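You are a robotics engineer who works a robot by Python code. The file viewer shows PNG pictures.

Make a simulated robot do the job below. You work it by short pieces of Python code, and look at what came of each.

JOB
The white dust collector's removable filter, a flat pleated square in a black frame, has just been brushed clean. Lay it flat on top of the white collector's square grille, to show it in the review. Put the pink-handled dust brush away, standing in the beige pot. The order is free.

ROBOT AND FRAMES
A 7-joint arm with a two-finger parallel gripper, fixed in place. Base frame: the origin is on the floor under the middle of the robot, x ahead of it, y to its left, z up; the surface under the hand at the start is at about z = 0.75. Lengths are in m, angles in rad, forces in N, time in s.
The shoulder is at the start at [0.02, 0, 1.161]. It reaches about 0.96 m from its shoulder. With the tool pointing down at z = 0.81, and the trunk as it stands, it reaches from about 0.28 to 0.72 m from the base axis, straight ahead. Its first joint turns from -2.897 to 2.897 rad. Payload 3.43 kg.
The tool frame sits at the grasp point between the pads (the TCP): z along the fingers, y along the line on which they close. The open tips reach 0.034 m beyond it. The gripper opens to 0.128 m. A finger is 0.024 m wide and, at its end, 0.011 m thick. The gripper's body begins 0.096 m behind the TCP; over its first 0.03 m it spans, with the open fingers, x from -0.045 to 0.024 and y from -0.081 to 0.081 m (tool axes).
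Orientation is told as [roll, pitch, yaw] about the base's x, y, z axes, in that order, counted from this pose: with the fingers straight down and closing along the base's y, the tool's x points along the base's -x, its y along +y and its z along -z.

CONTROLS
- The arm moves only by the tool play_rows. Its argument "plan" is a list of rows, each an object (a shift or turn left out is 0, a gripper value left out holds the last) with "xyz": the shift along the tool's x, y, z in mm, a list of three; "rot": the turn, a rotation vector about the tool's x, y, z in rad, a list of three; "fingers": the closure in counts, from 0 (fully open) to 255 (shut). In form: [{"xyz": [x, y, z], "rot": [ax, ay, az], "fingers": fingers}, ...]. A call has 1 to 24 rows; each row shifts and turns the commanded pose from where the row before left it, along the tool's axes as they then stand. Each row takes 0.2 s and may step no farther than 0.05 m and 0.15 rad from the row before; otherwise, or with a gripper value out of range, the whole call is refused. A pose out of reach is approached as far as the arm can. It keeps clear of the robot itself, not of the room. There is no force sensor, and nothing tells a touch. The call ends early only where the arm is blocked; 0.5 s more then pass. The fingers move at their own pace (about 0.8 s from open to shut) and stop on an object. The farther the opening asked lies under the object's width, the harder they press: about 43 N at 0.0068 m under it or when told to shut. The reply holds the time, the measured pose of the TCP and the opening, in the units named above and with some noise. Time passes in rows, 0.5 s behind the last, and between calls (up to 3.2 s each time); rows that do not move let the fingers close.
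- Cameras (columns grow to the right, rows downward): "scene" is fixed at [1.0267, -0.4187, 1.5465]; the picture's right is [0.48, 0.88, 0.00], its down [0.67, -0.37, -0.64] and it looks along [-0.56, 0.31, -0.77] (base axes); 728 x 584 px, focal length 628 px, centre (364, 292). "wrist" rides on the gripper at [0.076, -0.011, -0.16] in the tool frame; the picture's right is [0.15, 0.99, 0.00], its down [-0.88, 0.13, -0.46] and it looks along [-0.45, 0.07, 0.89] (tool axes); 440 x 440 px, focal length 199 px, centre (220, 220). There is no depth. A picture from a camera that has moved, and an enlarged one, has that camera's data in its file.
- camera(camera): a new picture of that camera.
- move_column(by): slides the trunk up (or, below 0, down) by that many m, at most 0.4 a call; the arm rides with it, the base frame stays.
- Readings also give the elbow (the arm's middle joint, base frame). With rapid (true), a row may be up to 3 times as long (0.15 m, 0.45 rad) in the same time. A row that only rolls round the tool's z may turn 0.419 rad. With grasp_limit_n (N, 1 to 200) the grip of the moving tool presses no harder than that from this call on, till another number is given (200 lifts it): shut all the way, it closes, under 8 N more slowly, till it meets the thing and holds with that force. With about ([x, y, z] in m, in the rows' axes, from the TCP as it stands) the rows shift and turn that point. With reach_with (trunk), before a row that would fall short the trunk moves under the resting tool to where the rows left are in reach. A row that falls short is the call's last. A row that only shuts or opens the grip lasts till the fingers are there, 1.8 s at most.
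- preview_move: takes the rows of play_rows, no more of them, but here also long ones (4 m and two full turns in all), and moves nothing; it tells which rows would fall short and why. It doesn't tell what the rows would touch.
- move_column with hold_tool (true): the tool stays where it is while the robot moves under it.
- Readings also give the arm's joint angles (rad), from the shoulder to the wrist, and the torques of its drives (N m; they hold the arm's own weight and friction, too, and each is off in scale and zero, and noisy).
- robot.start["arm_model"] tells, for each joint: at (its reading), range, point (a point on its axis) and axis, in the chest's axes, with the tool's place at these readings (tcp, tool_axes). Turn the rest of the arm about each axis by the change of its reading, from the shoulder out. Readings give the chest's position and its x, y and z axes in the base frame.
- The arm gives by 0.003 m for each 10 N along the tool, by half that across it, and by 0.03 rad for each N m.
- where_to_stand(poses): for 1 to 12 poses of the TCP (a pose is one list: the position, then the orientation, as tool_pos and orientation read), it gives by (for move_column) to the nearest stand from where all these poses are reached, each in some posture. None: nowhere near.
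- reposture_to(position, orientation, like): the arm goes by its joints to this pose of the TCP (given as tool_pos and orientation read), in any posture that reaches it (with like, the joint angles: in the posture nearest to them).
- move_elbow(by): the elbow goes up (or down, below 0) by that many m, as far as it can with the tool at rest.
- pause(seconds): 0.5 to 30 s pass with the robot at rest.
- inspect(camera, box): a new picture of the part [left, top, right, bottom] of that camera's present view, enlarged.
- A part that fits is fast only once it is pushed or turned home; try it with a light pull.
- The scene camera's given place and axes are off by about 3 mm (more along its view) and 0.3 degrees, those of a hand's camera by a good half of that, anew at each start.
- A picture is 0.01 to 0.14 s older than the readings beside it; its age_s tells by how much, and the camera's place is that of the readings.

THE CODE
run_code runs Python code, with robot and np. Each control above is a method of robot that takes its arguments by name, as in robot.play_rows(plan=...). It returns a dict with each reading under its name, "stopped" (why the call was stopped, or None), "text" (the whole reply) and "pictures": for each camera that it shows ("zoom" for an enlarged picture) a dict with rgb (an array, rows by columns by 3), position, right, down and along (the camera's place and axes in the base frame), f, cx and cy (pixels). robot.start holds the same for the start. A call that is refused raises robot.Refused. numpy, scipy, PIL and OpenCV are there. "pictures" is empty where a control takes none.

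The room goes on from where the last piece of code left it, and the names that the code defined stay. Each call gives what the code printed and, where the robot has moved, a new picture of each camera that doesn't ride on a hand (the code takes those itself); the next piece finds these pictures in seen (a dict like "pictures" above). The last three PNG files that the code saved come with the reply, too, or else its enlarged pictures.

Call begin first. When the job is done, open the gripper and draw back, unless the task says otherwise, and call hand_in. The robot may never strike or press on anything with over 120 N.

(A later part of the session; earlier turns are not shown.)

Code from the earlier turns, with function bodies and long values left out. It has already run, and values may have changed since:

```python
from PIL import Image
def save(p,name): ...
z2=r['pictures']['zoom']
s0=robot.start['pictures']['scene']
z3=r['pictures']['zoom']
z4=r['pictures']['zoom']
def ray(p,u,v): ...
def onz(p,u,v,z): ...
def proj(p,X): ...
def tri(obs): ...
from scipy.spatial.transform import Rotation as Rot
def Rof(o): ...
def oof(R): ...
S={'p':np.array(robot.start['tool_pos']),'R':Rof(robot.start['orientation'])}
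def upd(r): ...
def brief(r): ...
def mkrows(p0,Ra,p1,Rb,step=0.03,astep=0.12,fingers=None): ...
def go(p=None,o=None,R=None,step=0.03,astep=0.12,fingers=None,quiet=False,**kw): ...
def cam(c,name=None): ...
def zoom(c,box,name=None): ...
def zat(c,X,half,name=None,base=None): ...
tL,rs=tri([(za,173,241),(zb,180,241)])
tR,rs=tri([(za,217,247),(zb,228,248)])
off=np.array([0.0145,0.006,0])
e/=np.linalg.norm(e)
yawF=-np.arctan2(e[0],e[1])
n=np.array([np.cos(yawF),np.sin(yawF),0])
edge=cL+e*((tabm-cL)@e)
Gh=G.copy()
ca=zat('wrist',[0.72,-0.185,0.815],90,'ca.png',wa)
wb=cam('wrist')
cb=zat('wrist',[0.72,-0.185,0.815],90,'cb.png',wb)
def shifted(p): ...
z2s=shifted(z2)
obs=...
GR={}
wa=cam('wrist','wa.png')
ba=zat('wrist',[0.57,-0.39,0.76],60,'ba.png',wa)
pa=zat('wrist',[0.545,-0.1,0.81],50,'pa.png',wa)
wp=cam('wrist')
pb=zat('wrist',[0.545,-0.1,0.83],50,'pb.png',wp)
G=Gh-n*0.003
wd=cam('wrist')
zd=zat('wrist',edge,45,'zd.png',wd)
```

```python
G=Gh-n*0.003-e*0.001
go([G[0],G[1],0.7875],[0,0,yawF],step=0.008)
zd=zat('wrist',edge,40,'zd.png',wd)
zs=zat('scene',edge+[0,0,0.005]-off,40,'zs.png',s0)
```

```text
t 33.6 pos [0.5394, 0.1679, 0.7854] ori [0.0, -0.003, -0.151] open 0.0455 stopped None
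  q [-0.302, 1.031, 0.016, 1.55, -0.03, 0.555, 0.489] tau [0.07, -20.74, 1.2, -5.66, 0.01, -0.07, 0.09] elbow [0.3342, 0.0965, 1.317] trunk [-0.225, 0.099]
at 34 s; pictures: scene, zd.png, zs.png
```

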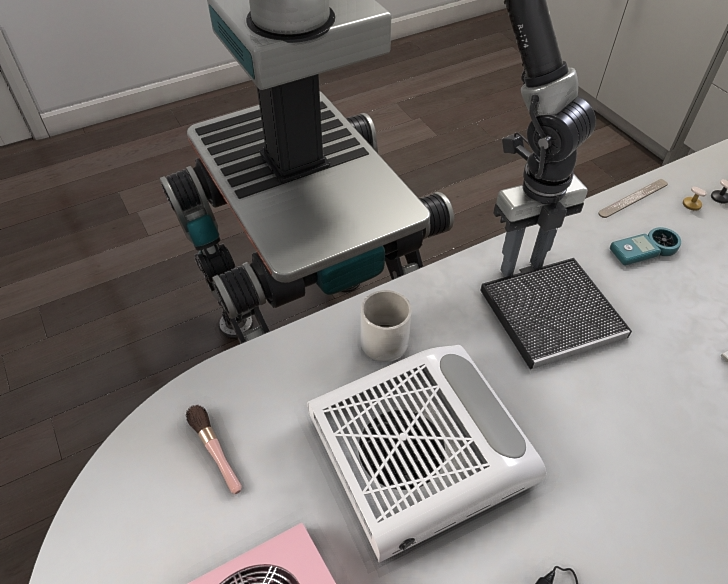

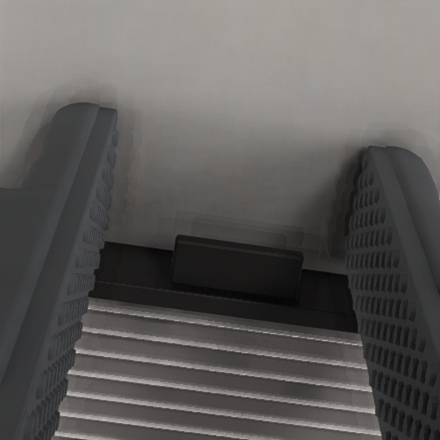

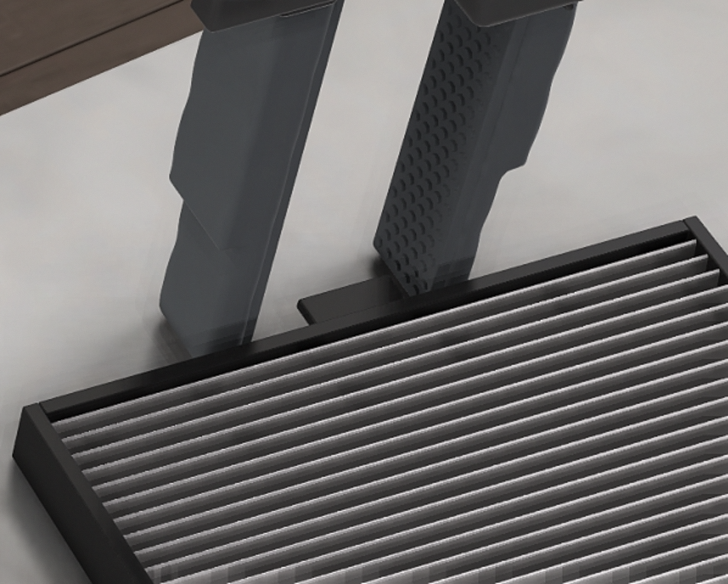

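```python
P=S['p'];R=S['R']
for uv,z in [((104,241),0.75),((346,273),0.75),((95,280),0.765),((352,316),0.765),((176,240),0.7615),((303,257),0.7615),((117,109),P[2]-0.034),((368,147),P[2]-0.034),((347,240),P[2]-0.034)]:
    X=onz(zd,*uv,z);print(uv,X,R.T@(X-P))
for sx in (0.012,-0.012):
  for sy in (0.0227,-0.0227):
    print(sx,sy,proj(zd,P+R@[sx,sy,0.034]))
```

```text
(104, 241) [0.5506 0.1413 0.75  ] [-0.0149 -0.0246  0.0354]
(346, 273) [0.5578 0.189  0.75  ] [-0.0149  0.0237  0.0354]
(95, 280) [0.5516 0.1412 0.765 ] [-0.016  -0.0245  0.0204]
(352, 316) [0.5594 0.1889 0.765 ] [-0.0166  0.0238  0.0204]
(176, 240) [0.5452 0.1562 0.7615] [-0.0074 -0.0107  0.0239]
(303, 257) [0.5488 0.1797 0.7615] [-0.0074  0.013   0.0239]
(117, 109) [0.5233 0.1455 0.7514] [ 0.0126 -0.0245  0.034 ]
(368, 147) [0.5309 0.1919 0.7514] [0.0121 0.0225 0.034 ]
(347, 240) [0.55   0.1888 0.7514] [-0.0072  0.0222  0.034 ]
0.012 0.0227 [368.9589 147.4784]
0.012 -0.0227 [126.5465 113.6534]
-0.012 0.0227 [344.6408 262.3023]
-0.012 -0.0227 [114.2559 231.8361]
at 34 s; pictures: none, as the robot has not moved
```

```python
r=robot.play_rows(plan=[{'xyz':[-2.5,1.0,-0.8]}]);upd(r);brief(r)
r=robot.play_rows(plan=[{'fingers':195}]);upd(r);brief(r)
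r=robot.play_rows(plan=[{'fingers':255},{},{}],grasp_limit_n=35);upd(r);brief(r)
zd=zat('wrist',edge,40,'zd.png',wd)
zs=zat('scene',edge+[0,0,0.005]-off,40,'zs.png',s0)
```

```text
t 34.3 pos [0.5403, 0.168, 0.7863] ori [0.0, -0.003, -0.151] open 0.0455 stopped None
  q [-0.302, 1.037, 0.016, 1.539, -0.03, 0.56, 0.489] tau [0.62, -20.91, 1.57, -5.97, 0.06, 0.11, 0.1] elbow [0.3349, 0.0976, 1.3149] trunk [-0.225, 0.099]
t 34.8 pos [0.5403, 0.1681, 0.7863] ori [0.0, -0.003, -0.151] open 0.0303 stopped None
  q [-0.302, 1.037, 0.016, 1.539, -0.03, 0.562, 0.489] tau [0.53, -21.5, 1.35, -5.77, 0.06, 0.02, 0.1] elbow [0.3325, 0.0992, 1.3134] trunk [-0.225, 0.099]
t 36.0 pos [0.5403, 0.1681, 0.7862] ori [0.002, -0.003, -0.151] open 0.0231 stopped None
  q [-0.302, 1.037, 0.016, 1.539, -0.03, 0.56, 0.489] tau [0.48, -21.22, 1.35, -5.97, 0.03, 0.14, 0.04] elbow [0.3325, 0.0992, 1.3134] trunk [-0.225, 0.099]
at 36 s; pictures: scene, zd.png, zs.png
```

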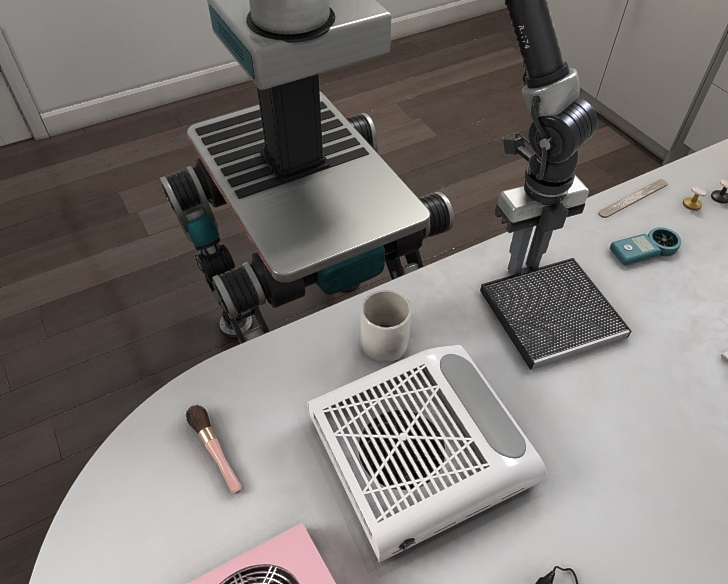

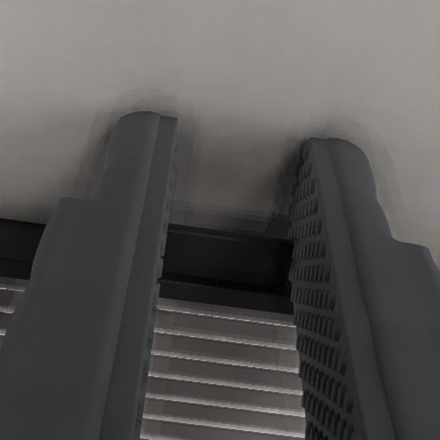

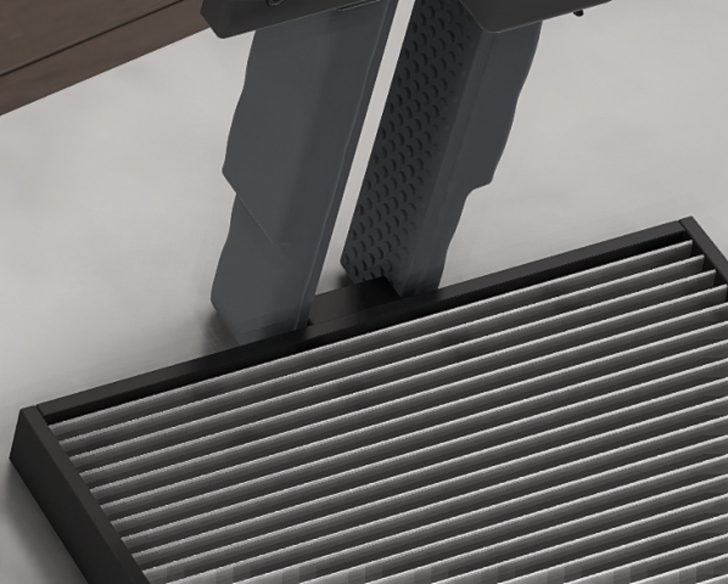

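```python
sB=zoom('scene',[465,235,645,380],'sB.png')
r=robot.play_rows(plan=[{'xyz':[0,0,-2]}]*6);upd(r);brief(r)
r=robot.pause(seconds=1.0);upd(r);brief(r)
sC=zoom('scene',[465,235,645,380],'sC.png')
zd=zat('wrist',edge,40,'zd.png',wd)
```

```text
t 37.6 pos [0.5403, 0.17, 0.7984] ori [0.0, -0.001, -0.151] open 0.0231 stopped None
  q [-0.304, 1.009, 0.017, 1.553, -0.028, 0.578, 0.489] tau [0.29, -22.01, 1.23, -5.73, 0.07, -0.06, 0.14] elbow [0.327, 0.0954, 1.3248] trunk [-0.225, 0.099]
t 38.6 pos [0.5405, 0.1702, 0.7987] ori [0.0, -0.001, -0.151] open 0.0231 stopped None
  q [-0.304, 1.009, 0.017, 1.553, -0.028, 0.578, 0.489] tau [0.47, -21.59, 1.47, -6.25, 0.01, -0.06, 0.09] elbow [0.327, 0.0954, 1.3248] trunk [-0.225, 0.099]
at 39 s; pictures: scene, sB.png, sC.png, zd.png
```

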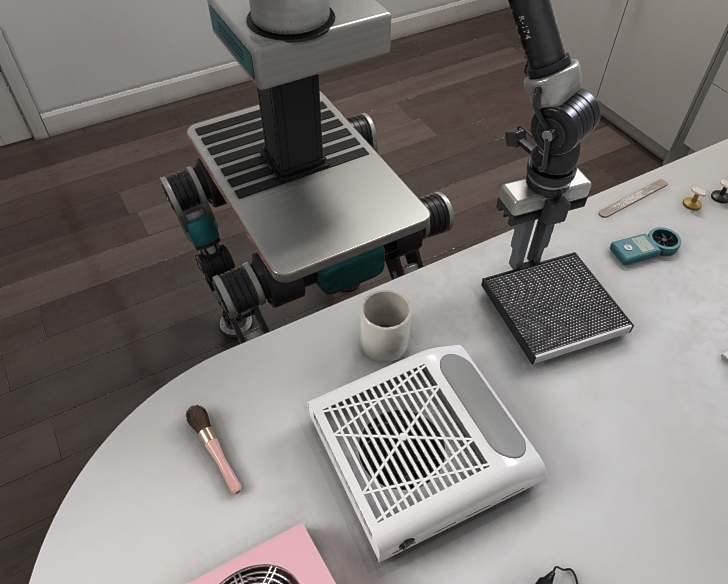

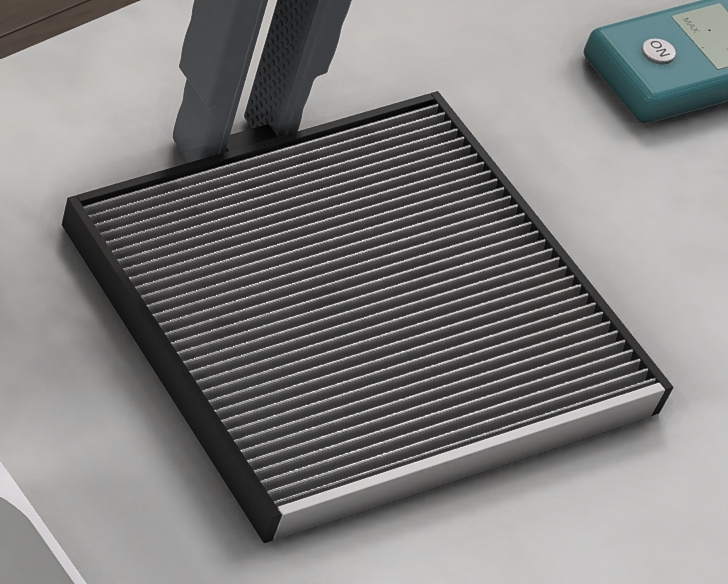

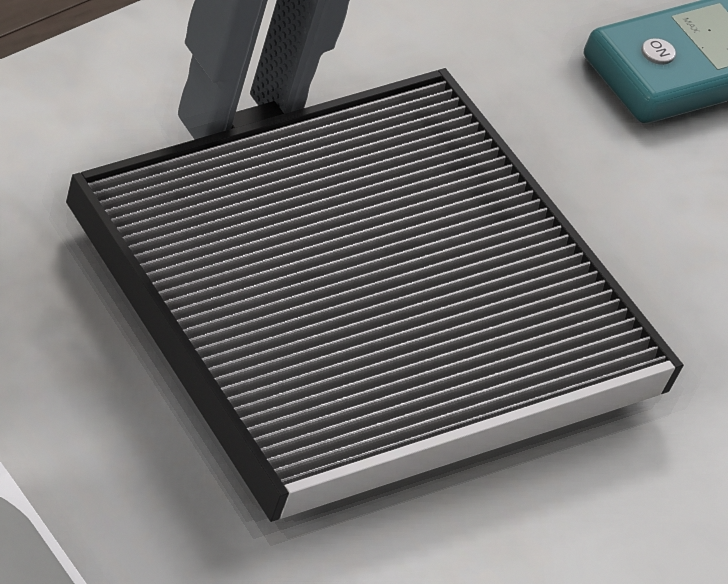

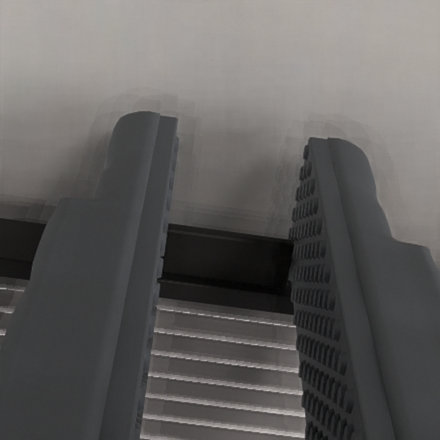

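```python
Rg=Rof([0.001,-0.003,-0.151]);Pg=np.array([0.5403,0.1681,0.7862])
Fc=np.array([0.6368,0.1537,0.750])
Ft=Rg.T@(Fc-Pg); RF=Rot.from_euler('z',-0.157).as_matrix(); RFt=Rg.T@RF
RGr=Rot.from_euler('xyz',[0.062,0,-0.065]).as_matrix()
Gc=np.array([0.7352,-0.1904,0.8155])
Rp=RGr@RFt.T; Pp=Gc-Rp@Ft
print(Pp,oof(Rp))
go([0.55,0.165,0.91],step=0.012)
sC=zat('scene',[0.64,0.15,0.88],75,'sC.png',s0)
go([0.62,0.08,0.91],step=0.012)
go([Pp[0],Pp[1],0.91],R=Rp,step=0.014)
sD=zat('scene',Gc+[0,0,0.03]-off,140,'sD.png',s0)
zd=zoom('wrist',[178,166,258,246],'zd.png')
```

```text
[ 0.6376 -0.1872  0.8516] [ 0.063  -0.0034 -0.0592]
t 41.1 pos [0.5484, 0.1618, 0.9097] ori [0.002, -0.001, -0.151] open 0.0231 stopped None
  q [-0.286, 0.799, 0.021, 1.571, -0.021, 0.77, 0.468] tau [0.04, -21.15, 1.55, -7.19, -0.05, 0.07, 0.14] elbow [0.2894, 0.08, 1.3861] trunk [-0.225, 0.099]
t 43.5 pos [0.6186, 0.0824, 0.9087] ori [0.002, -0.001, -0.151] open 0.0231 stopped None
  q [-0.122, 0.923, 0.023, 1.319, -0.021, 0.897, 0.302] tau [0.62, -22.29, 1.34, -7.96, -0.07, -0.04, 0.04] elbow [0.3255, 0.039, 1.3486] trunk [-0.225, 0.099]
t 47.9 pos [0.6369, -0.1855, 0.911] ori [0.059, -0.002, -0.066] open 0.0231 stopped None
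  q [0.353, 1.042, 0.073, 1.07, -0.009, 1.042, -0.246] tau [0.55, -23.65, 1.77, -8.34, 0.04, 0.06, 0.04] elbow [0.3306, -0.1109, 1.3115] trunk [-0.225, 0.099]
at 48 s; pictures: scene, sC.png, sD.png, zd.png
```

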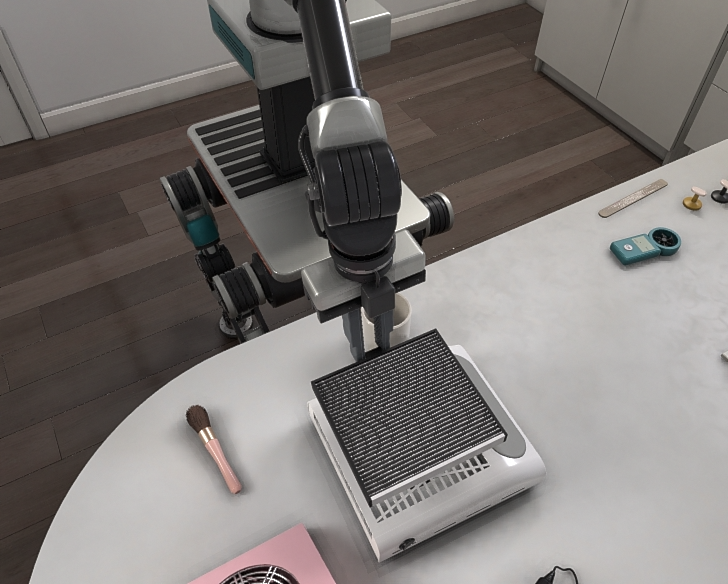

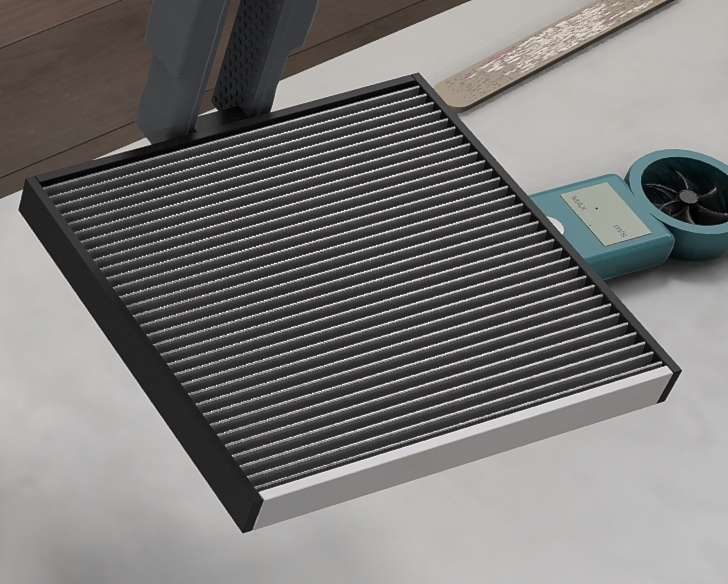

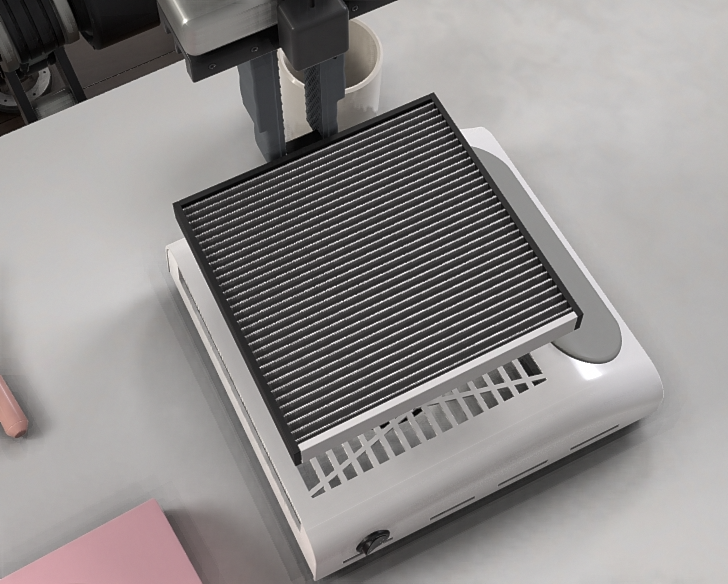

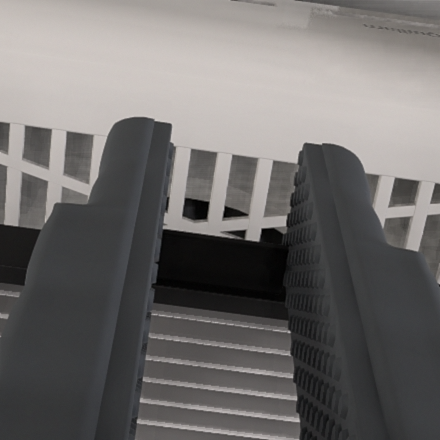

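```python
def fcorners(P,R):
    c=P+R@Ft; Rf=R@RFt
    return [c+Rf@[sx*0.083,sy*0.0873,0.015] for sx,sy in [(-1,-1),(-1,1),(1,1),(1,-1)]]
for X,uv in zip(fcorners(S['p'],S['R']),[(173,203),(434,93),(583,314),(294,453)]):
    print(X,proj(shifted(sD),X),uv,onz(shifted(sD),*uv,X[2])-X)
go(Pp+[0,0,0.011],R=Rp,step=0.008)
sD=zoom('scene',[280,320,570,580],'sD.png')
wd=cam('wrist'); zd=zoom('wrist',[130,130,310,310],'zd.png')
```

```text
[ 0.6453 -0.2714  0.8848] [172.3055 200.1126] (173, 203) [ 0.002  -0.0005  0.    ]
[ 0.6578 -0.0975  0.8949] [433.3313  91.5676] (434, 93) [ 0.0012 -0.0002  0.    ]
[ 0.8234 -0.1094  0.8947] [579.8385 313.581 ] (583, 314) [0.001  0.0014 0.    ]
[ 0.8109 -0.2833  0.8846] [289.7822 450.4451] (294, 453) [0.0022 0.0013 0.    ]
t 50.0 pos [0.6391, -0.19, 0.864] ori [0.066, -0.002, -0.062] open 0.0231 stopped None
  q [0.36, 1.133, 0.075, 1.04, -0.005, 0.984, -0.262] tau [0.4, -24.93, 1.95, -7.71, 0.13, -0.13, 0.12] elbow [0.3386, -0.1165, 1.281] trunk [-0.225, 0.099]
at 50 s; pictures: scene, sD.png, zd.png
```

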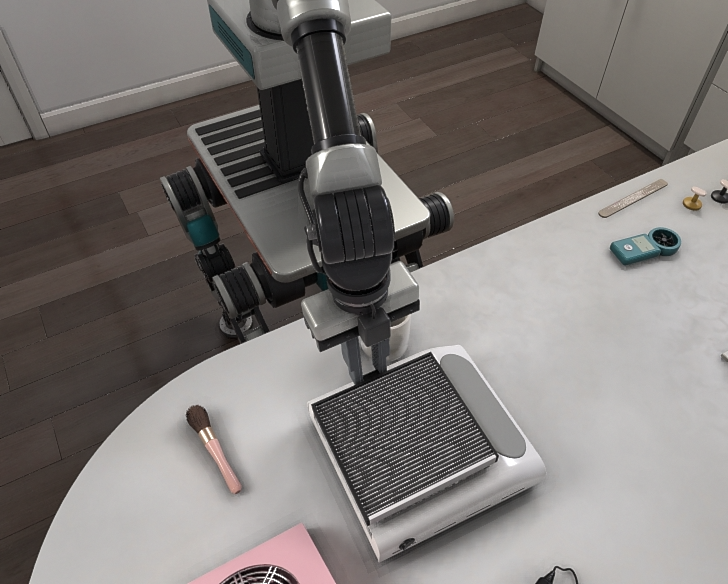

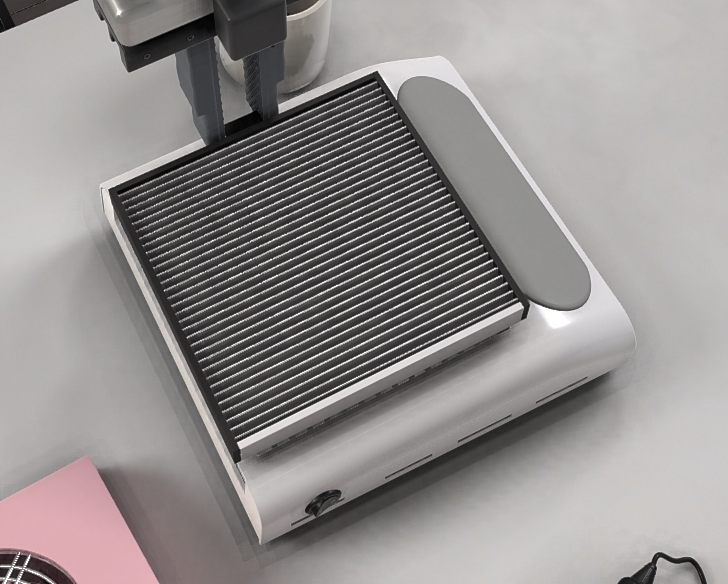

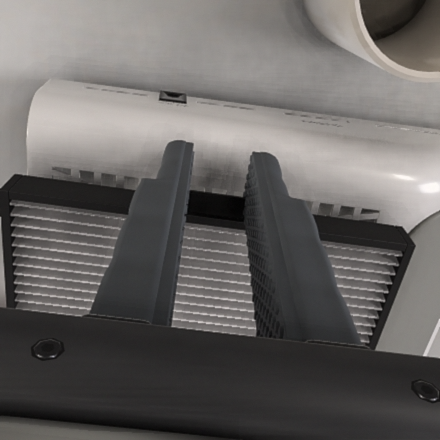

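```python
go(Pp+[0,0,0.004],R=Rp,step=0.003)
imgs=[]
for i in range(3):
    sD=zoom('scene',[350,440,520,550]); imgs.append(sD['rgb'])
    if i<2:
        r=robot.play_rows(plan=[{'xyz':[0,0,1]}]*2);upd(r);brief(r)
Image.fromarray(np.vstack([im[60:420] for im in imgs]).astype(np.uint8)).save('seq.png')
zd=zoom('wrist',[130,130,310,310],'zd.png')
```

```text
t 51.1 pos [0.638, -0.1872, 0.8556] ori [0.061, -0.009, -0.053] open 0.0231 stopped None
  q [0.354, 1.134, 0.075, 1.059, -0.009, 0.956, -0.264] tau [0.43, -23.95, 1.95, -7.77, 0.14, -0.13, 0.13] elbow [0.3357, -0.1139, 1.2807] trunk [-0.225, 0.099]
t 51.8 pos [0.6377, -0.1853, 0.8526] ori [0.063, -0.008, -0.053] open 0.0231 stopped None
  q [0.354, 1.138, 0.075, 1.059, -0.009, 0.953, -0.265] tau [0.98, -23.71, 2.24, -8.14, 0.28, -0.03, 0.03] elbow [0.3398, -0.1149, 1.2786] trunk [-0.225, 0.099]
t 52.3 pos [0.6382, -0.1856, 0.8524] ori [0.063, -0.01, -0.053] open 0.0231 stopped None
  q [0.356, 1.14, 0.077, 1.058, -0.007, 0.951, -0.265] tau [0.88, -22.41, 2.03, -6.58, 0.15, -0.1, 0.08] elbow [0.3416, -0.1157, 1.2794] trunk [-0.225, 0.099]
at 52 s; pictures: scene, seq.png, zd.png
```

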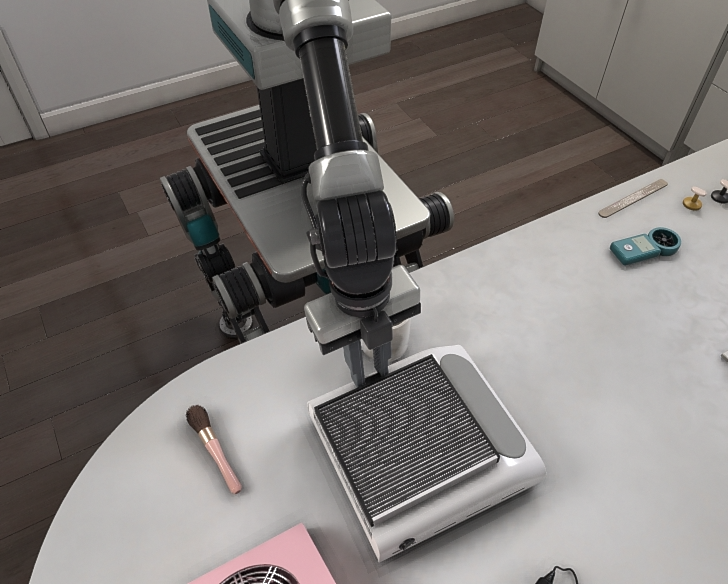

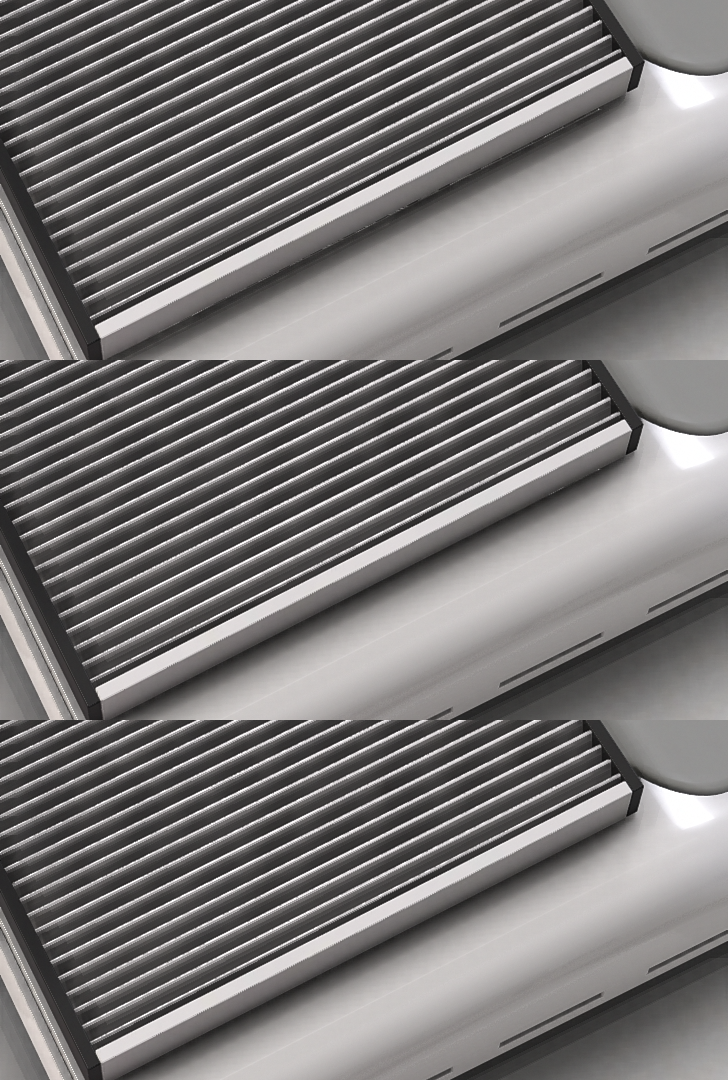

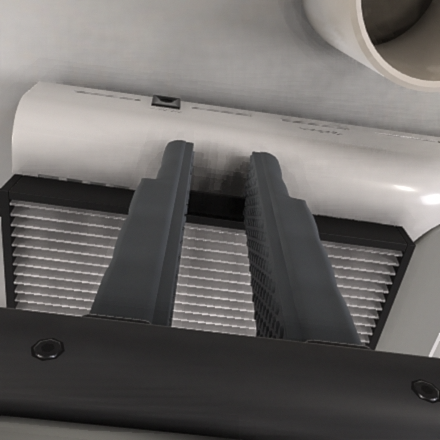

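```python
r=robot.play_rows(plan=[{'xyz':[0,0,-0.7]},{'fingers':200},{'fingers':190},{'fingers':175},{}]);upd(r);brief(r)
r=robot.play_rows(plan=[{'xyz':[2,0,-2]},{'xyz':[1,0,-4]}]+[{'xyz':[0,0,-12]}]*7);upd(r);brief(r)
sD=zoom('scene',[280,320,570,580],'sD.png')
go([0.70,-0.19,0.96],[0,-0.45,0],fingers=0)
wa=cam('wrist'); ca2=zat('wrist',[0.72,-0.185,0.815],95,'ca.png',wa)
```

```text
t 53.7 pos [0.6384, -0.1856, 0.8524] ori [0.066, -0.005, -0.054] open 0.0401 stopped None
  q [0.356, 1.145, 0.079, 1.051, -0.007, 0.96, -0.267] tau [0.45, -23.71, 2.0, -7.64, 0.12, 0.11, 0.08] elbow [0.3438, -0.1147, 1.2749] trunk [-0.225, 0.099]
t 56.0 pos [0.6333, -0.1913, 0.9409] ori [0.066, -0.005, -0.054] open 0.0401 stopped None
  q [0.368, 0.991, 0.08, 1.082, -0.002, 1.082, -0.271] tau [0.74, -23.68, 1.85, -8.11, 0.12, 0.13, 0.05] elbow [0.3237, -0.1111, 1.3308] trunk [-0.225, 0.099]
t 57.5 pos [0.7002, -0.1913, 0.9609] ori [-0.006, -0.449, 0.003] open 0.1281 stopped None
  q [0.417, 0.876, 0.161, 1.335, 0.037, 0.51, -0.37] tau [0.79, -22.65, 2.52, -7.81, 0.2, -0.65, 0.09] elbow [0.2971, -0.1164, 1.3635] trunk [-0.225, 0.099]
at 57 s; pictures: scene, sD.png, ca.png
```

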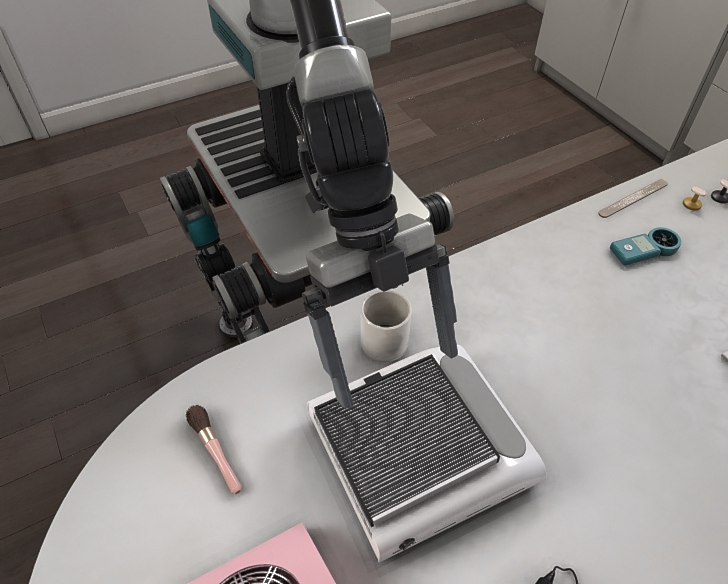

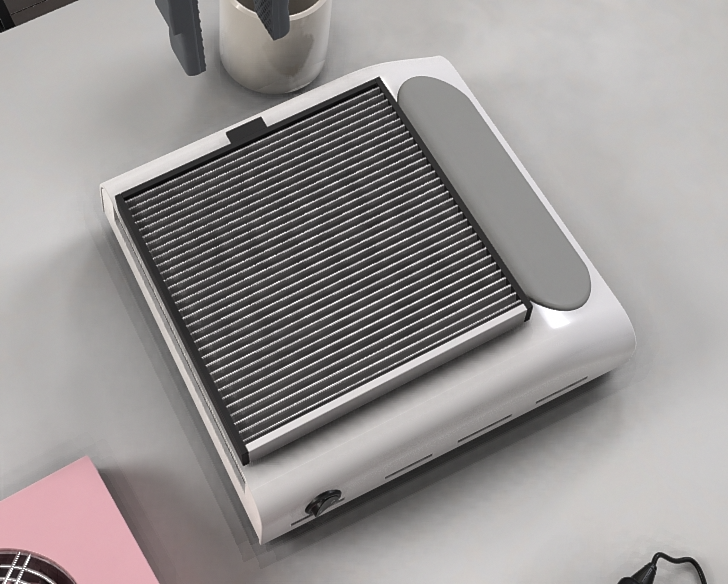

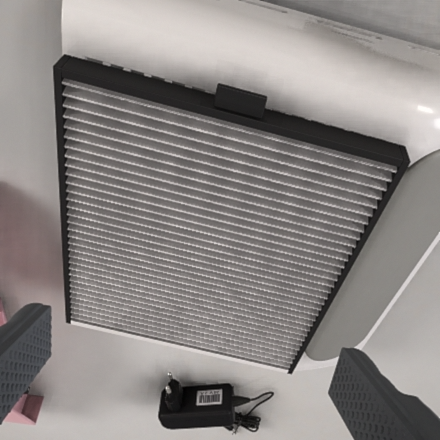

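```python
sDs=shifted(sD)
for k,o in {'NL':[(ca2,53,66),(sDs,115,195)],'NR':[(ca2,411,164),(sDs,381,77)],'FR':[(ca2,292,374),(sDs,532,306)],'FL':[(ca2,66,323),(sDs,240,453)]}.items():
    X,rs=tri(o);print(k,X,RGr.T@(X-Gc),rs)
from scipy.optimize import least_squares
rim=[(pb,[(68,255),(294,255),(182,141),(182,367),(101,176),(262,175),(100,334),(262,333)]),
     (pa,[(354,225),(87,325),(270,143),(170,393)]),
     (shifted(z4),[(208,205),(504,205),(356,88),(356,320)])]
def res(x):
    out=[]
    for p,uvs in rim:
        for uv in uvs:
            X=onz(p,*uv,x[2]);out.append(np.hypot(X[0]-x[0],X[1]-x[1])-x[3])
    return out
f=least_squares(res,[0.545,-0.1,0.84,0.04]);print(f.x,np.round(f.fun,4))
z3s=shifted(z3)
print('ferrule top',tri([(ba,179,231),(z3s,313,218)]))
print('ferrule bot',tri([(ba,181,279),(z3s,345,276)]))
for uv in [(265,105),(313,222),(345,279),(394,368),(466,505),(475,521)]:
    print(uv,onz(z3s,*uv,0.761))
for uv in [(173,112),(179,231),(181,279),(186,345),(156,231),(202,231),(171,345),(200,345),(138,160),(212,160)]:
    print(uv,onz(ba,*uv,0.761))
```

```text
NL [ 0.6493 -0.2738  0.8274] [-0.0803 -0.0879  0.0173] [array([2.8, 2. ]), array([-2.2, -0.1])]
NR [ 0.6599 -0.0989  0.8376] [-0.081   0.0876  0.0167] [array([1.8, 0.7]), array([-1.1,  0.9])]
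FR [ 0.8244 -0.1086  0.838 ] [0.0837 0.0886 0.017 ] [array([1.6, 0.7]), array([-1.9,  1.3])]
FL [ 0.8145 -0.2829  0.828 ] [ 0.0851 -0.0862  0.0179] [array([1.9, 0.8]), array([-2.7,  0.4])]
[ 0.5577 -0.1127  0.8324  0.037 ] [ 0.0005 -0.0003  0.0006 -0.0005 -0.      0.0005  0.0007 -0.0009  0.0002
 -0.0004 -0.0003  0.0004 -0.0008  0.0006 -0.0003  0.0002]
ferrule top (array([ 0.5754, -0.4078,  0.7638]), [array([-0.5, -0.2]), array([ 1. , -0.2])])
ferrule bot (array([ 0.5956, -0.4063,  0.7618]), [array([0.3, 0.1]), array([-0.3,  0. ])])
(265, 105) [ 0.5322 -0.4081  0.761 ]
(313, 222) [ 0.5749 -0.4084  0.761 ]
(345, 279) [ 0.596  -0.4065  0.761 ]
(394, 368) [ 0.6278 -0.4038  0.761 ]
(466, 505) [ 0.6739 -0.4006  0.761 ]
(475, 521) [ 0.6792 -0.4001  0.761 ]
(173, 112) [ 0.5314 -0.4121  0.761 ]
(179, 231) [ 0.5759 -0.4082  0.761 ]
(181, 279) [ 0.5957 -0.4066  0.761 ]
(186, 345) [ 0.6248 -0.4032  0.761 ]
(156, 231) [ 0.5773 -0.4178  0.761 ]
(202, 231) [ 0.5745 -0.3985  0.761 ]
(171, 345) [ 0.6258 -0.41    0.761 ]
(200, 345) [ 0.6239 -0.3969  0.761 ]
(138, 160) [ 0.5508 -0.4257  0.761 ]
(212, 160) [ 0.5464 -0.3958  0.761 ]
at 57 s; pictures: none, as the robot has not moved
```

```python
POT=np.array([0.5577,-0.1127,0.8324])
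yawB=0.078; hb=np.array([np.cos(yawB),np.sin(yawB),0])
Bend=np.array([0.679,-0.4001,0.759])
th=np.pi/4
Rb=Rof([0,-th,yawB])
tipc=Bend-hb*0.086; tipc[2]=0.7608
Pb=tipc-Rb[:,2]*0.034
print(Pb)
go([0.58,-0.36,0.95],R=Rb,fingers=150,quiet=True)
go(Pb+[0,0,0.06],R=Rb,step=0.02)
wd=cam('wrist','wd.png'); bb=zat('wrist',[0.605,-0.406,0.761],60,'bb.png',wd)
bs=zat('scene',np.array([0.6,-0.406,0.78])-off,70,'bs.png',s0)
def Rhead(h,down):
    z=np.array([np.cos(h)*np.cos(down),np.sin(h)*np.cos(down),-np.sin(down)])
    x=np.array([np.cos(h)*np.sin(down),np.sin(h)*np.sin(down),np.cos(down)])
    return np.column_stack([x,np.cross(z,x),z])
def prev(poses):
    rows=[];p,R=S['p'],S['R']
    for p1,R1 in poses:
        rows.append({'xyz':[float(v) for v in R.T@(np.array(p1)-p)*1000],'rot':[float(v) for v in Rot.from_matrix(R.T@R1).as_rotvec()]});p,R=np.array(p1),R1
    print(robot.preview_move(plan=rows)['text'])
for h in (-np.pi/2,np.pi/2):
    d=np.array([np.cos(h),np.sin(h),0])
    Rv=Rhead(h,np.pi/2)
    prev([(Pb,Rb),(Pb+[0,0,0.2],Rb),([0.53,-0.25,1.0],Rv),(POT+[0,0,0.15]-d*0.024,Rhead(h,th)),(POT+[0,0,0.04]-d*0.024,Rhead(h,th)),(POT+[0,0,0.04],Rhead(h,th+0.3))])
```

```text
[ 0.5693 -0.4087  0.7848]
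t 61.5 pos [0.5687, -0.4088, 0.8442] ori [-0.003, -0.787, 0.082] open 0.0526 stopped None
  q [1.354, 1.307, 0.803, 1.447, -0.099, 0.213, -1.192] tau [0.13, -20.97, 8.0, -4.24, 0.3, -0.47, 0.11] elbow [0.1207, -0.3402, 1.2313] trunk [-0.225, 0.099]
every row is in reach
every row is in reach
at 61 s; pictures: scene, wd.png, bb.png, bs.png
```

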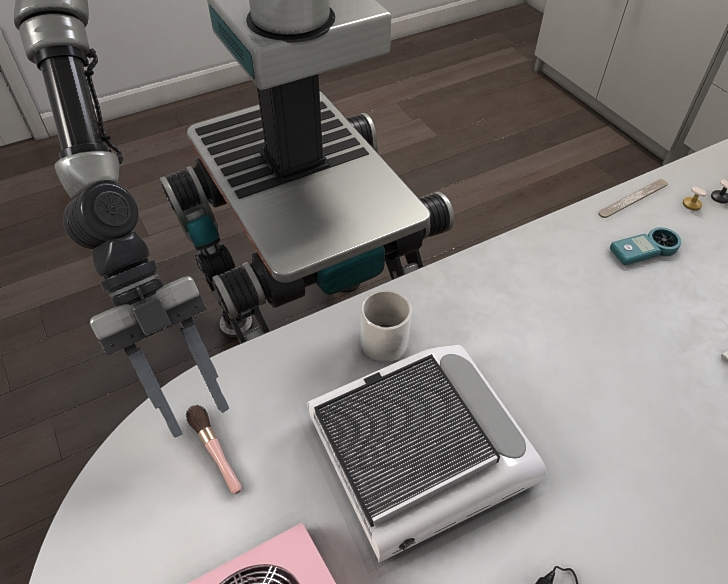

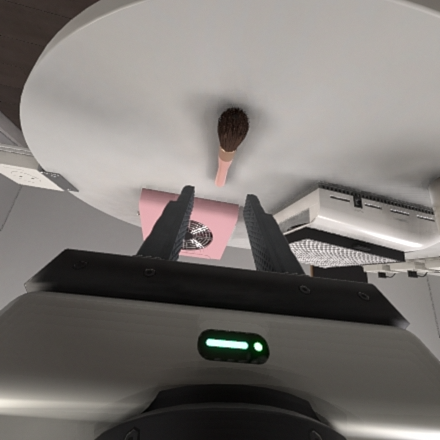

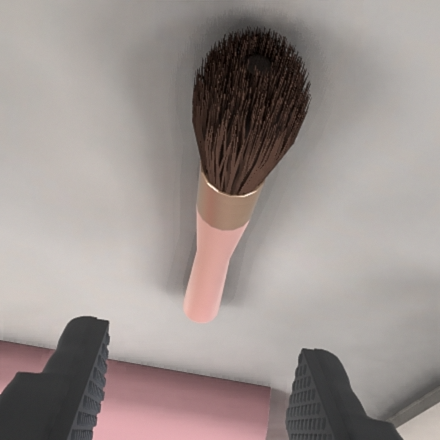

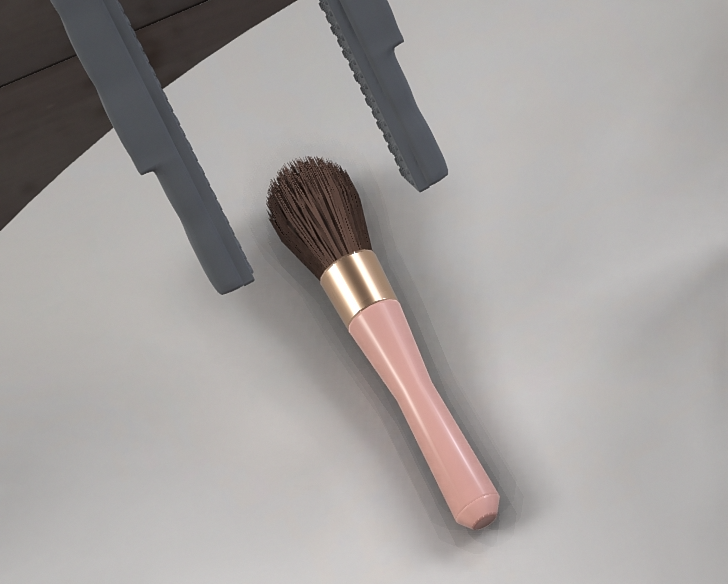

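```python
print(proj(bb,[0.5755,-0.4082,0.763]),proj(bb,[0.5956,-0.4064,0.762]),proj(bb,Bend))
go(Pb+[0,0,0.012],R=Rb,step=0.012)
go(Pb+[0,0,0.0008],R=Rb,step=0.004)
wd=cam('wrist'); bb=zat('wrist',[0.59,-0.406,0.761],45,'bb.png',wd)
bs=zat('scene',np.array([0.6,-0.406,0.77])-off,60,'bs.png',s0)
```

```text
[233.4737 169.3864] [225.1141 209.0083] [198.6726 322.0751]
t 62.7 pos [0.5689, -0.4099, 0.7975] ori [-0.003, -0.787, 0.082] open 0.0526 stopped None
  q [1.346, 1.421, 0.801, 1.379, -0.131, 0.195, -1.236] tau [0.18, -21.0, 8.13, -4.25, 0.15, -0.42, 0.05] elbow [0.1262, -0.3469, 1.1889] trunk [-0.225, 0.099]
t 63.9 pos [0.5709, -0.4078, 0.7848] ori [0.004, -0.781, 0.068] open 0.0526 stopped None
  q [1.332, 1.443, 0.792, 1.36, -0.131, 0.187, -1.232] tau [0.64, -20.9, 8.29, -4.1, 0.15, -0.21, 0.05] elbow [0.1303, -0.3437, 1.1827] trunk [-0.225, 0.099]
at 64 s; pictures: scene, bb.png, bs.png
```

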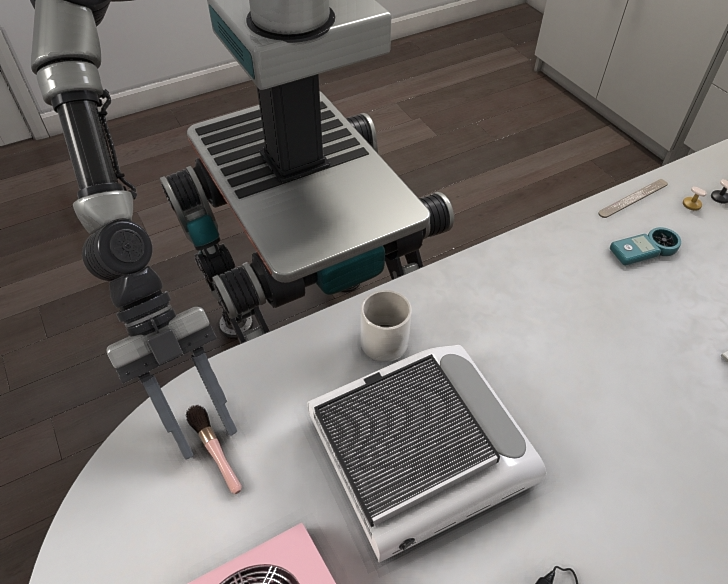

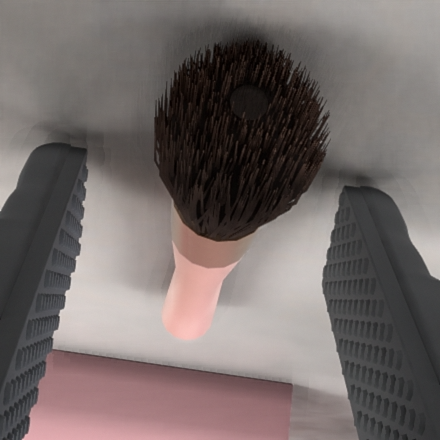

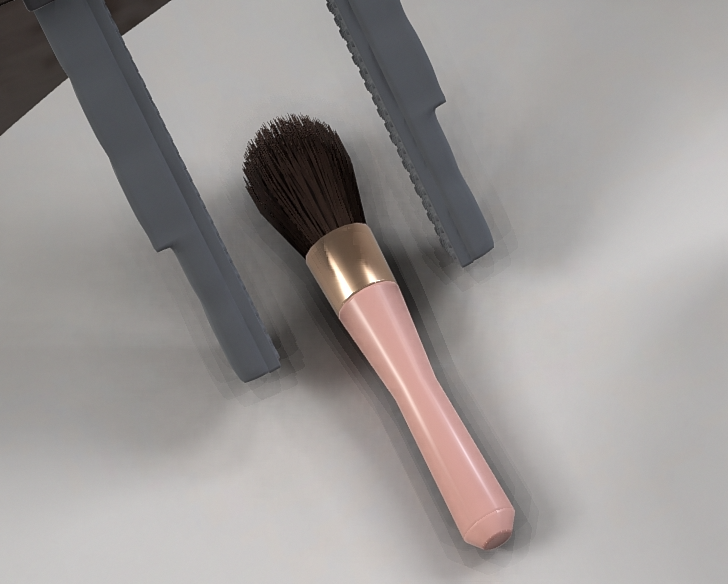

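```python
r=robot.play_rows(plan=[{'fingers':195}]);upd(r)
r=robot.play_rows(plan=[{'fingers':255},{},{}],grasp_limit_n=20);upd(r);brief(r)
Pgb,Rgb=S['p'].copy(),S['R'].copy()
bs0=zat('scene',np.array([0.6,-0.406,0.77])-off,60,'bs0.png',s0)
go(S['p']+[0,0,0.03],step=0.006)
wd=cam('wrist'); bb=zoom('wrist',[175,150,265,240],'bb.png')
bs=zat('scene',np.array([0.6,-0.406,0.80])-off,60,'bs.png',s0)
```

```text
t 66.0 pos [0.5709, -0.4078, 0.7846] ori [0.002, -0.781, 0.068] open 0.0183 stopped None
  q [1.332, 1.445, 0.792, 1.36, -0.131, 0.187, -1.234] tau [0.55, -21.08, 8.34, -3.8, 0.22, -0.34, 0.09] elbow [0.1295, -0.3414, 1.1804] trunk [-0.225, 0.099]
t 67.8 pos [0.5694, -0.4079, 0.8156] ori [0.002, -0.781, 0.068] open 0.0183 stopped None
  q [1.34, 1.367, 0.791, 1.412, -0.115, 0.195, -1.199] tau [0.95, -20.83, 8.35, -4.42, 0.16, -0.27, 0.05] elbow [0.127, -0.3405, 1.2081] trunk [-0.225, 0.099]
at 68 s; pictures: scene, bs0.png, bb.png, bs.png
```

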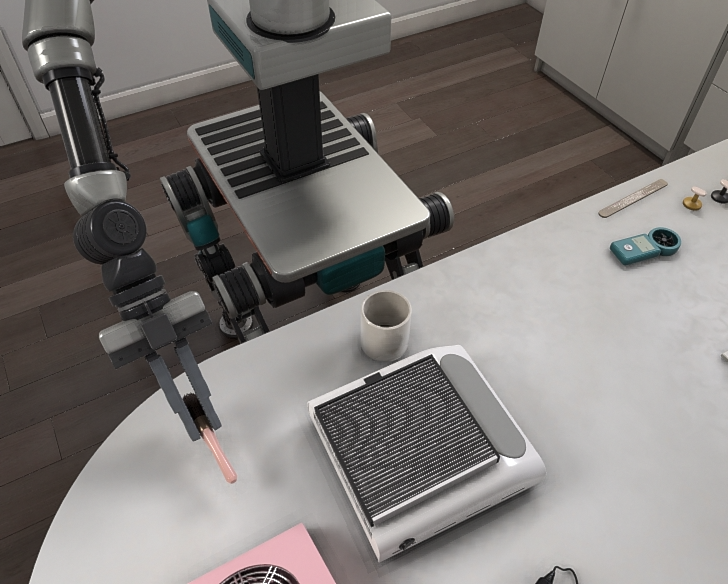

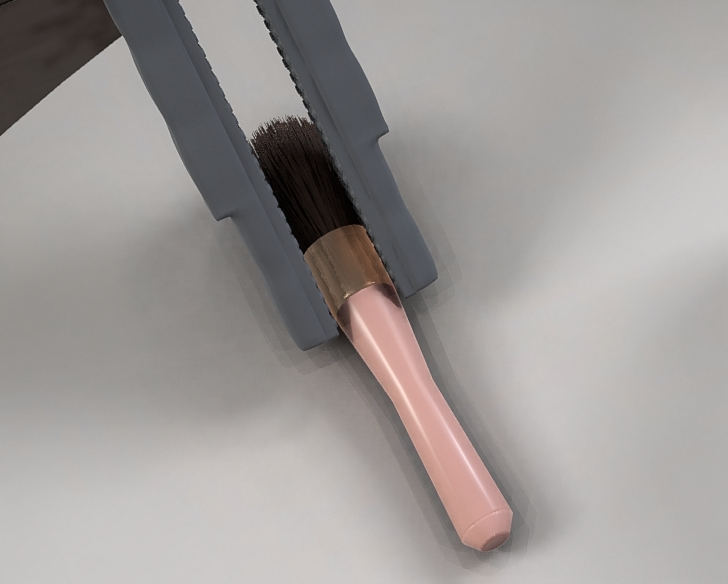

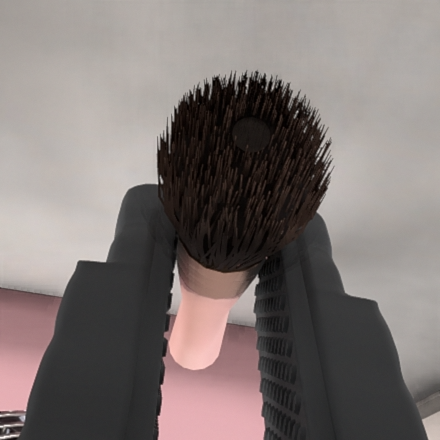

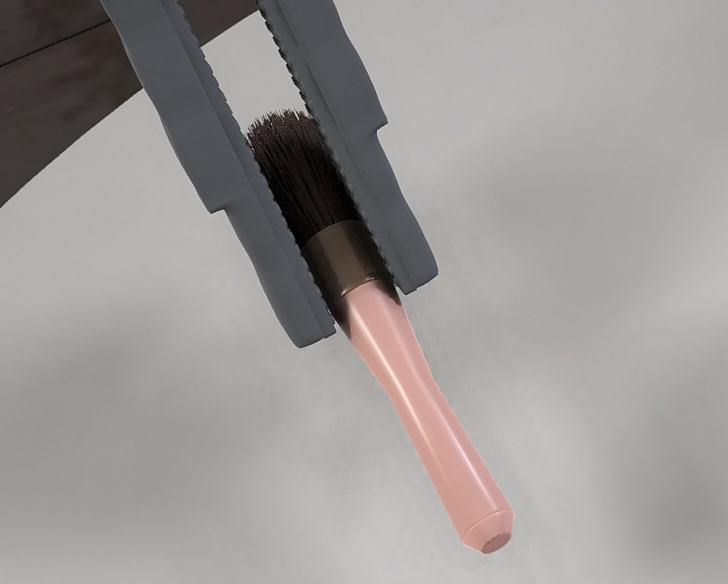

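```python
Et=Rgb.T@(Bend-Pgb); At=Rgb.T@(np.array([0.5755,-0.408,0.763])-Bend); At/=np.linalg.norm(At)
print(Et,At, np.degrees(np.arctan2(-At[2],At[0])))
h=-np.pi/2; d=np.array([np.cos(h),np.sin(h),0])
th0=np.arctan2(-At[2],At[0])
go([0.56,-0.39,0.98],step=0.02,quiet=True)
go([0.53,-0.25,1.02],R=Rhead(h,np.pi/2),step=0.02,astep=0.08)
Ru=Rhead(h,th0); print(Ru@At)
Pu=POT+[0,0,0.06]-Ru@Et; print(Pu)
go(Pu,R=Ru,step=0.02,astep=0.07)
wd=cam('wrist','wd.png')
bs=zat('scene',POT+[0,0,0.07]-off,90,'bs.png',s0)
```

```text
[-0.0589  0.0001  0.0945] [ 0.6826 -0.0067 -0.7308] 46.955475212543554
t 75.0 pos [0.5314, -0.2504, 1.0197] ori [0.003, -0.003, 1.57] open 0.0183 stopped None
  q [0.942, 0.806, 0.78, 1.447, -0.592, 1.136, -1.637] tau [0.13, -18.77, 5.46, -7.24, -0.07, 0.1, 0.06] elbow [0.2049, -0.2109, 1.3913] trunk [-0.225, 0.099]
[ 0.0067 -0.      1.    ]
[ 0.5578 -0.0913  1.0017]
t 77.7 pos [0.5579, -0.0907, 1.0016] ori [-0.011, 0.76, 1.563] open 0.0183 stopped None
  q [0.178, 0.791, 0.471, 1.614, -1.134, 1.318, -0.752] tau [0.17, -18.98, 3.39, -6.18, -0.74, 0.84, 0.13] elbow [0.2983, -0.0354, 1.3943] trunk [-0.225, 0.099]
at 78 s; pictures: scene, wd.png, bs.png
```

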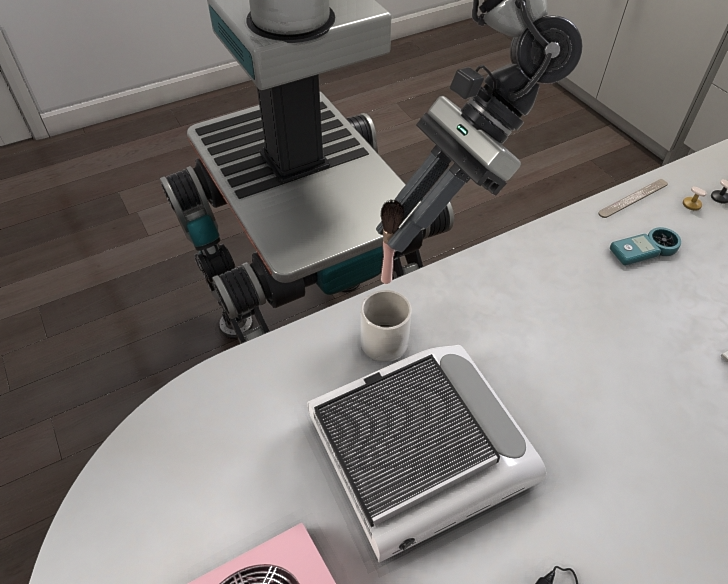

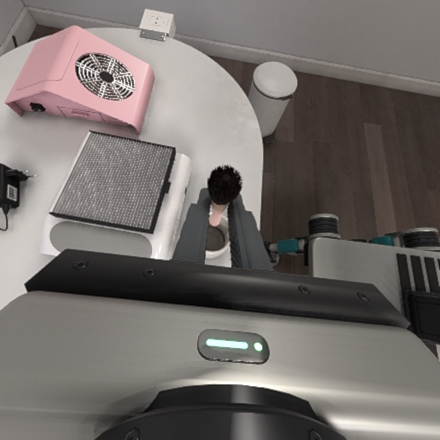

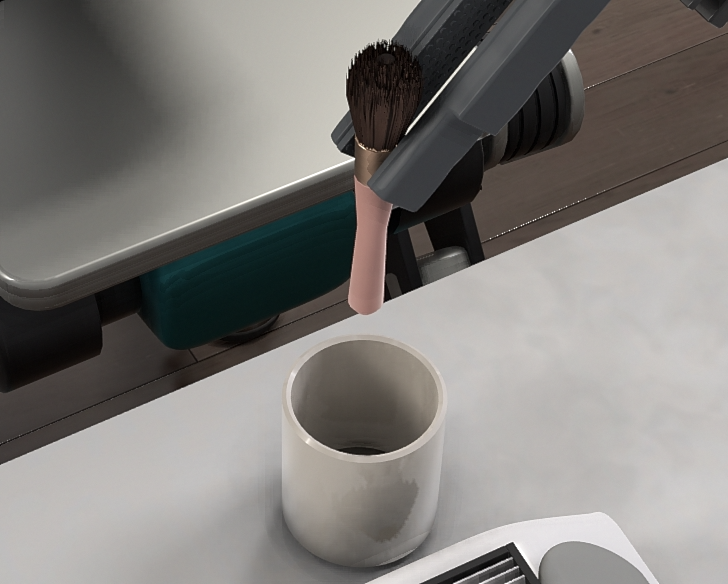

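```python
E=S['p']+S['R']@Et
print(E,proj(shifted(bs),E),proj(shifted(bs),POT),proj(wd,E),proj(wd,POT))
fl=[(pb,[(109,207),(190,292),(130,267),(250,268),(271,218)]),(shifted(z4),[(354,290),(310,296),(398,298)])]
def res2(x):
    return [np.hypot(*(onz(p,*uv,x[0])[:2]-POT[:2]))-x[1] for p,uvs in fl for uv in uvs]
f=least_squares(res2,[0.76,0.032]);print(f.x,np.round(f.fun,4))
foot=POT-d*0.004
def footgo(z,lean,**kw):
    R=Rhead(h,th0+lean); return go(np.array([foot[0],foot[1],z])-R@Et,R=R,**kw)
footgo(0.82,0.0,step=0.012)
footgo(0.775,0.24,step=0.008,astep=0.04)
print(S['p']+S['R']@Et)
wd=cam('wrist'); bb=zoom('wrist',[175,160,265,250],'bb.png')
bs=zat('scene',POT+[0,0,0.0]-off,70,'bs.png',s0)
```

```text
[ 0.5586 -0.1131  0.8925] [367.0257 310.2674] [362.9526 396.614 ] [214.1219 223.2997] [212.3734 232.5908]
[0.7513 0.0333] [ 0.0003 -0.0007  0.0006 -0.     -0.0002  0.0001 -0.0008  0.0007]
t 79.7 pos [0.557, -0.087, 0.9307] ori [0.005, 0.743, 1.572] open 0.0183 stopped None
  q [0.159, 0.923, 0.445, 1.604, -1.192, 1.257, -0.658] tau [0.41, -19.8, 3.62, -5.61, -0.57, 0.73, 0.1] elbow [0.3241, -0.0314, 1.3547] trunk [-0.225, 0.099]
t 81.6 pos [0.5575, -0.1138, 0.8862] ori [-0.002, 0.516, 1.568] open 0.0183 stopped None
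  q [0.326, 0.944, 0.485, 1.628, -1.148, 1.035, -0.761] tau [1.02, -20.87, 4.32, -5.53, -0.38, 0.5, 0.06] elbow [0.3205, -0.0814, 1.3443] trunk [-0.225, 0.099]
[ 0.5576 -0.1091  0.7749]
at 82 s; pictures: scene, bb.png, bs.png
```

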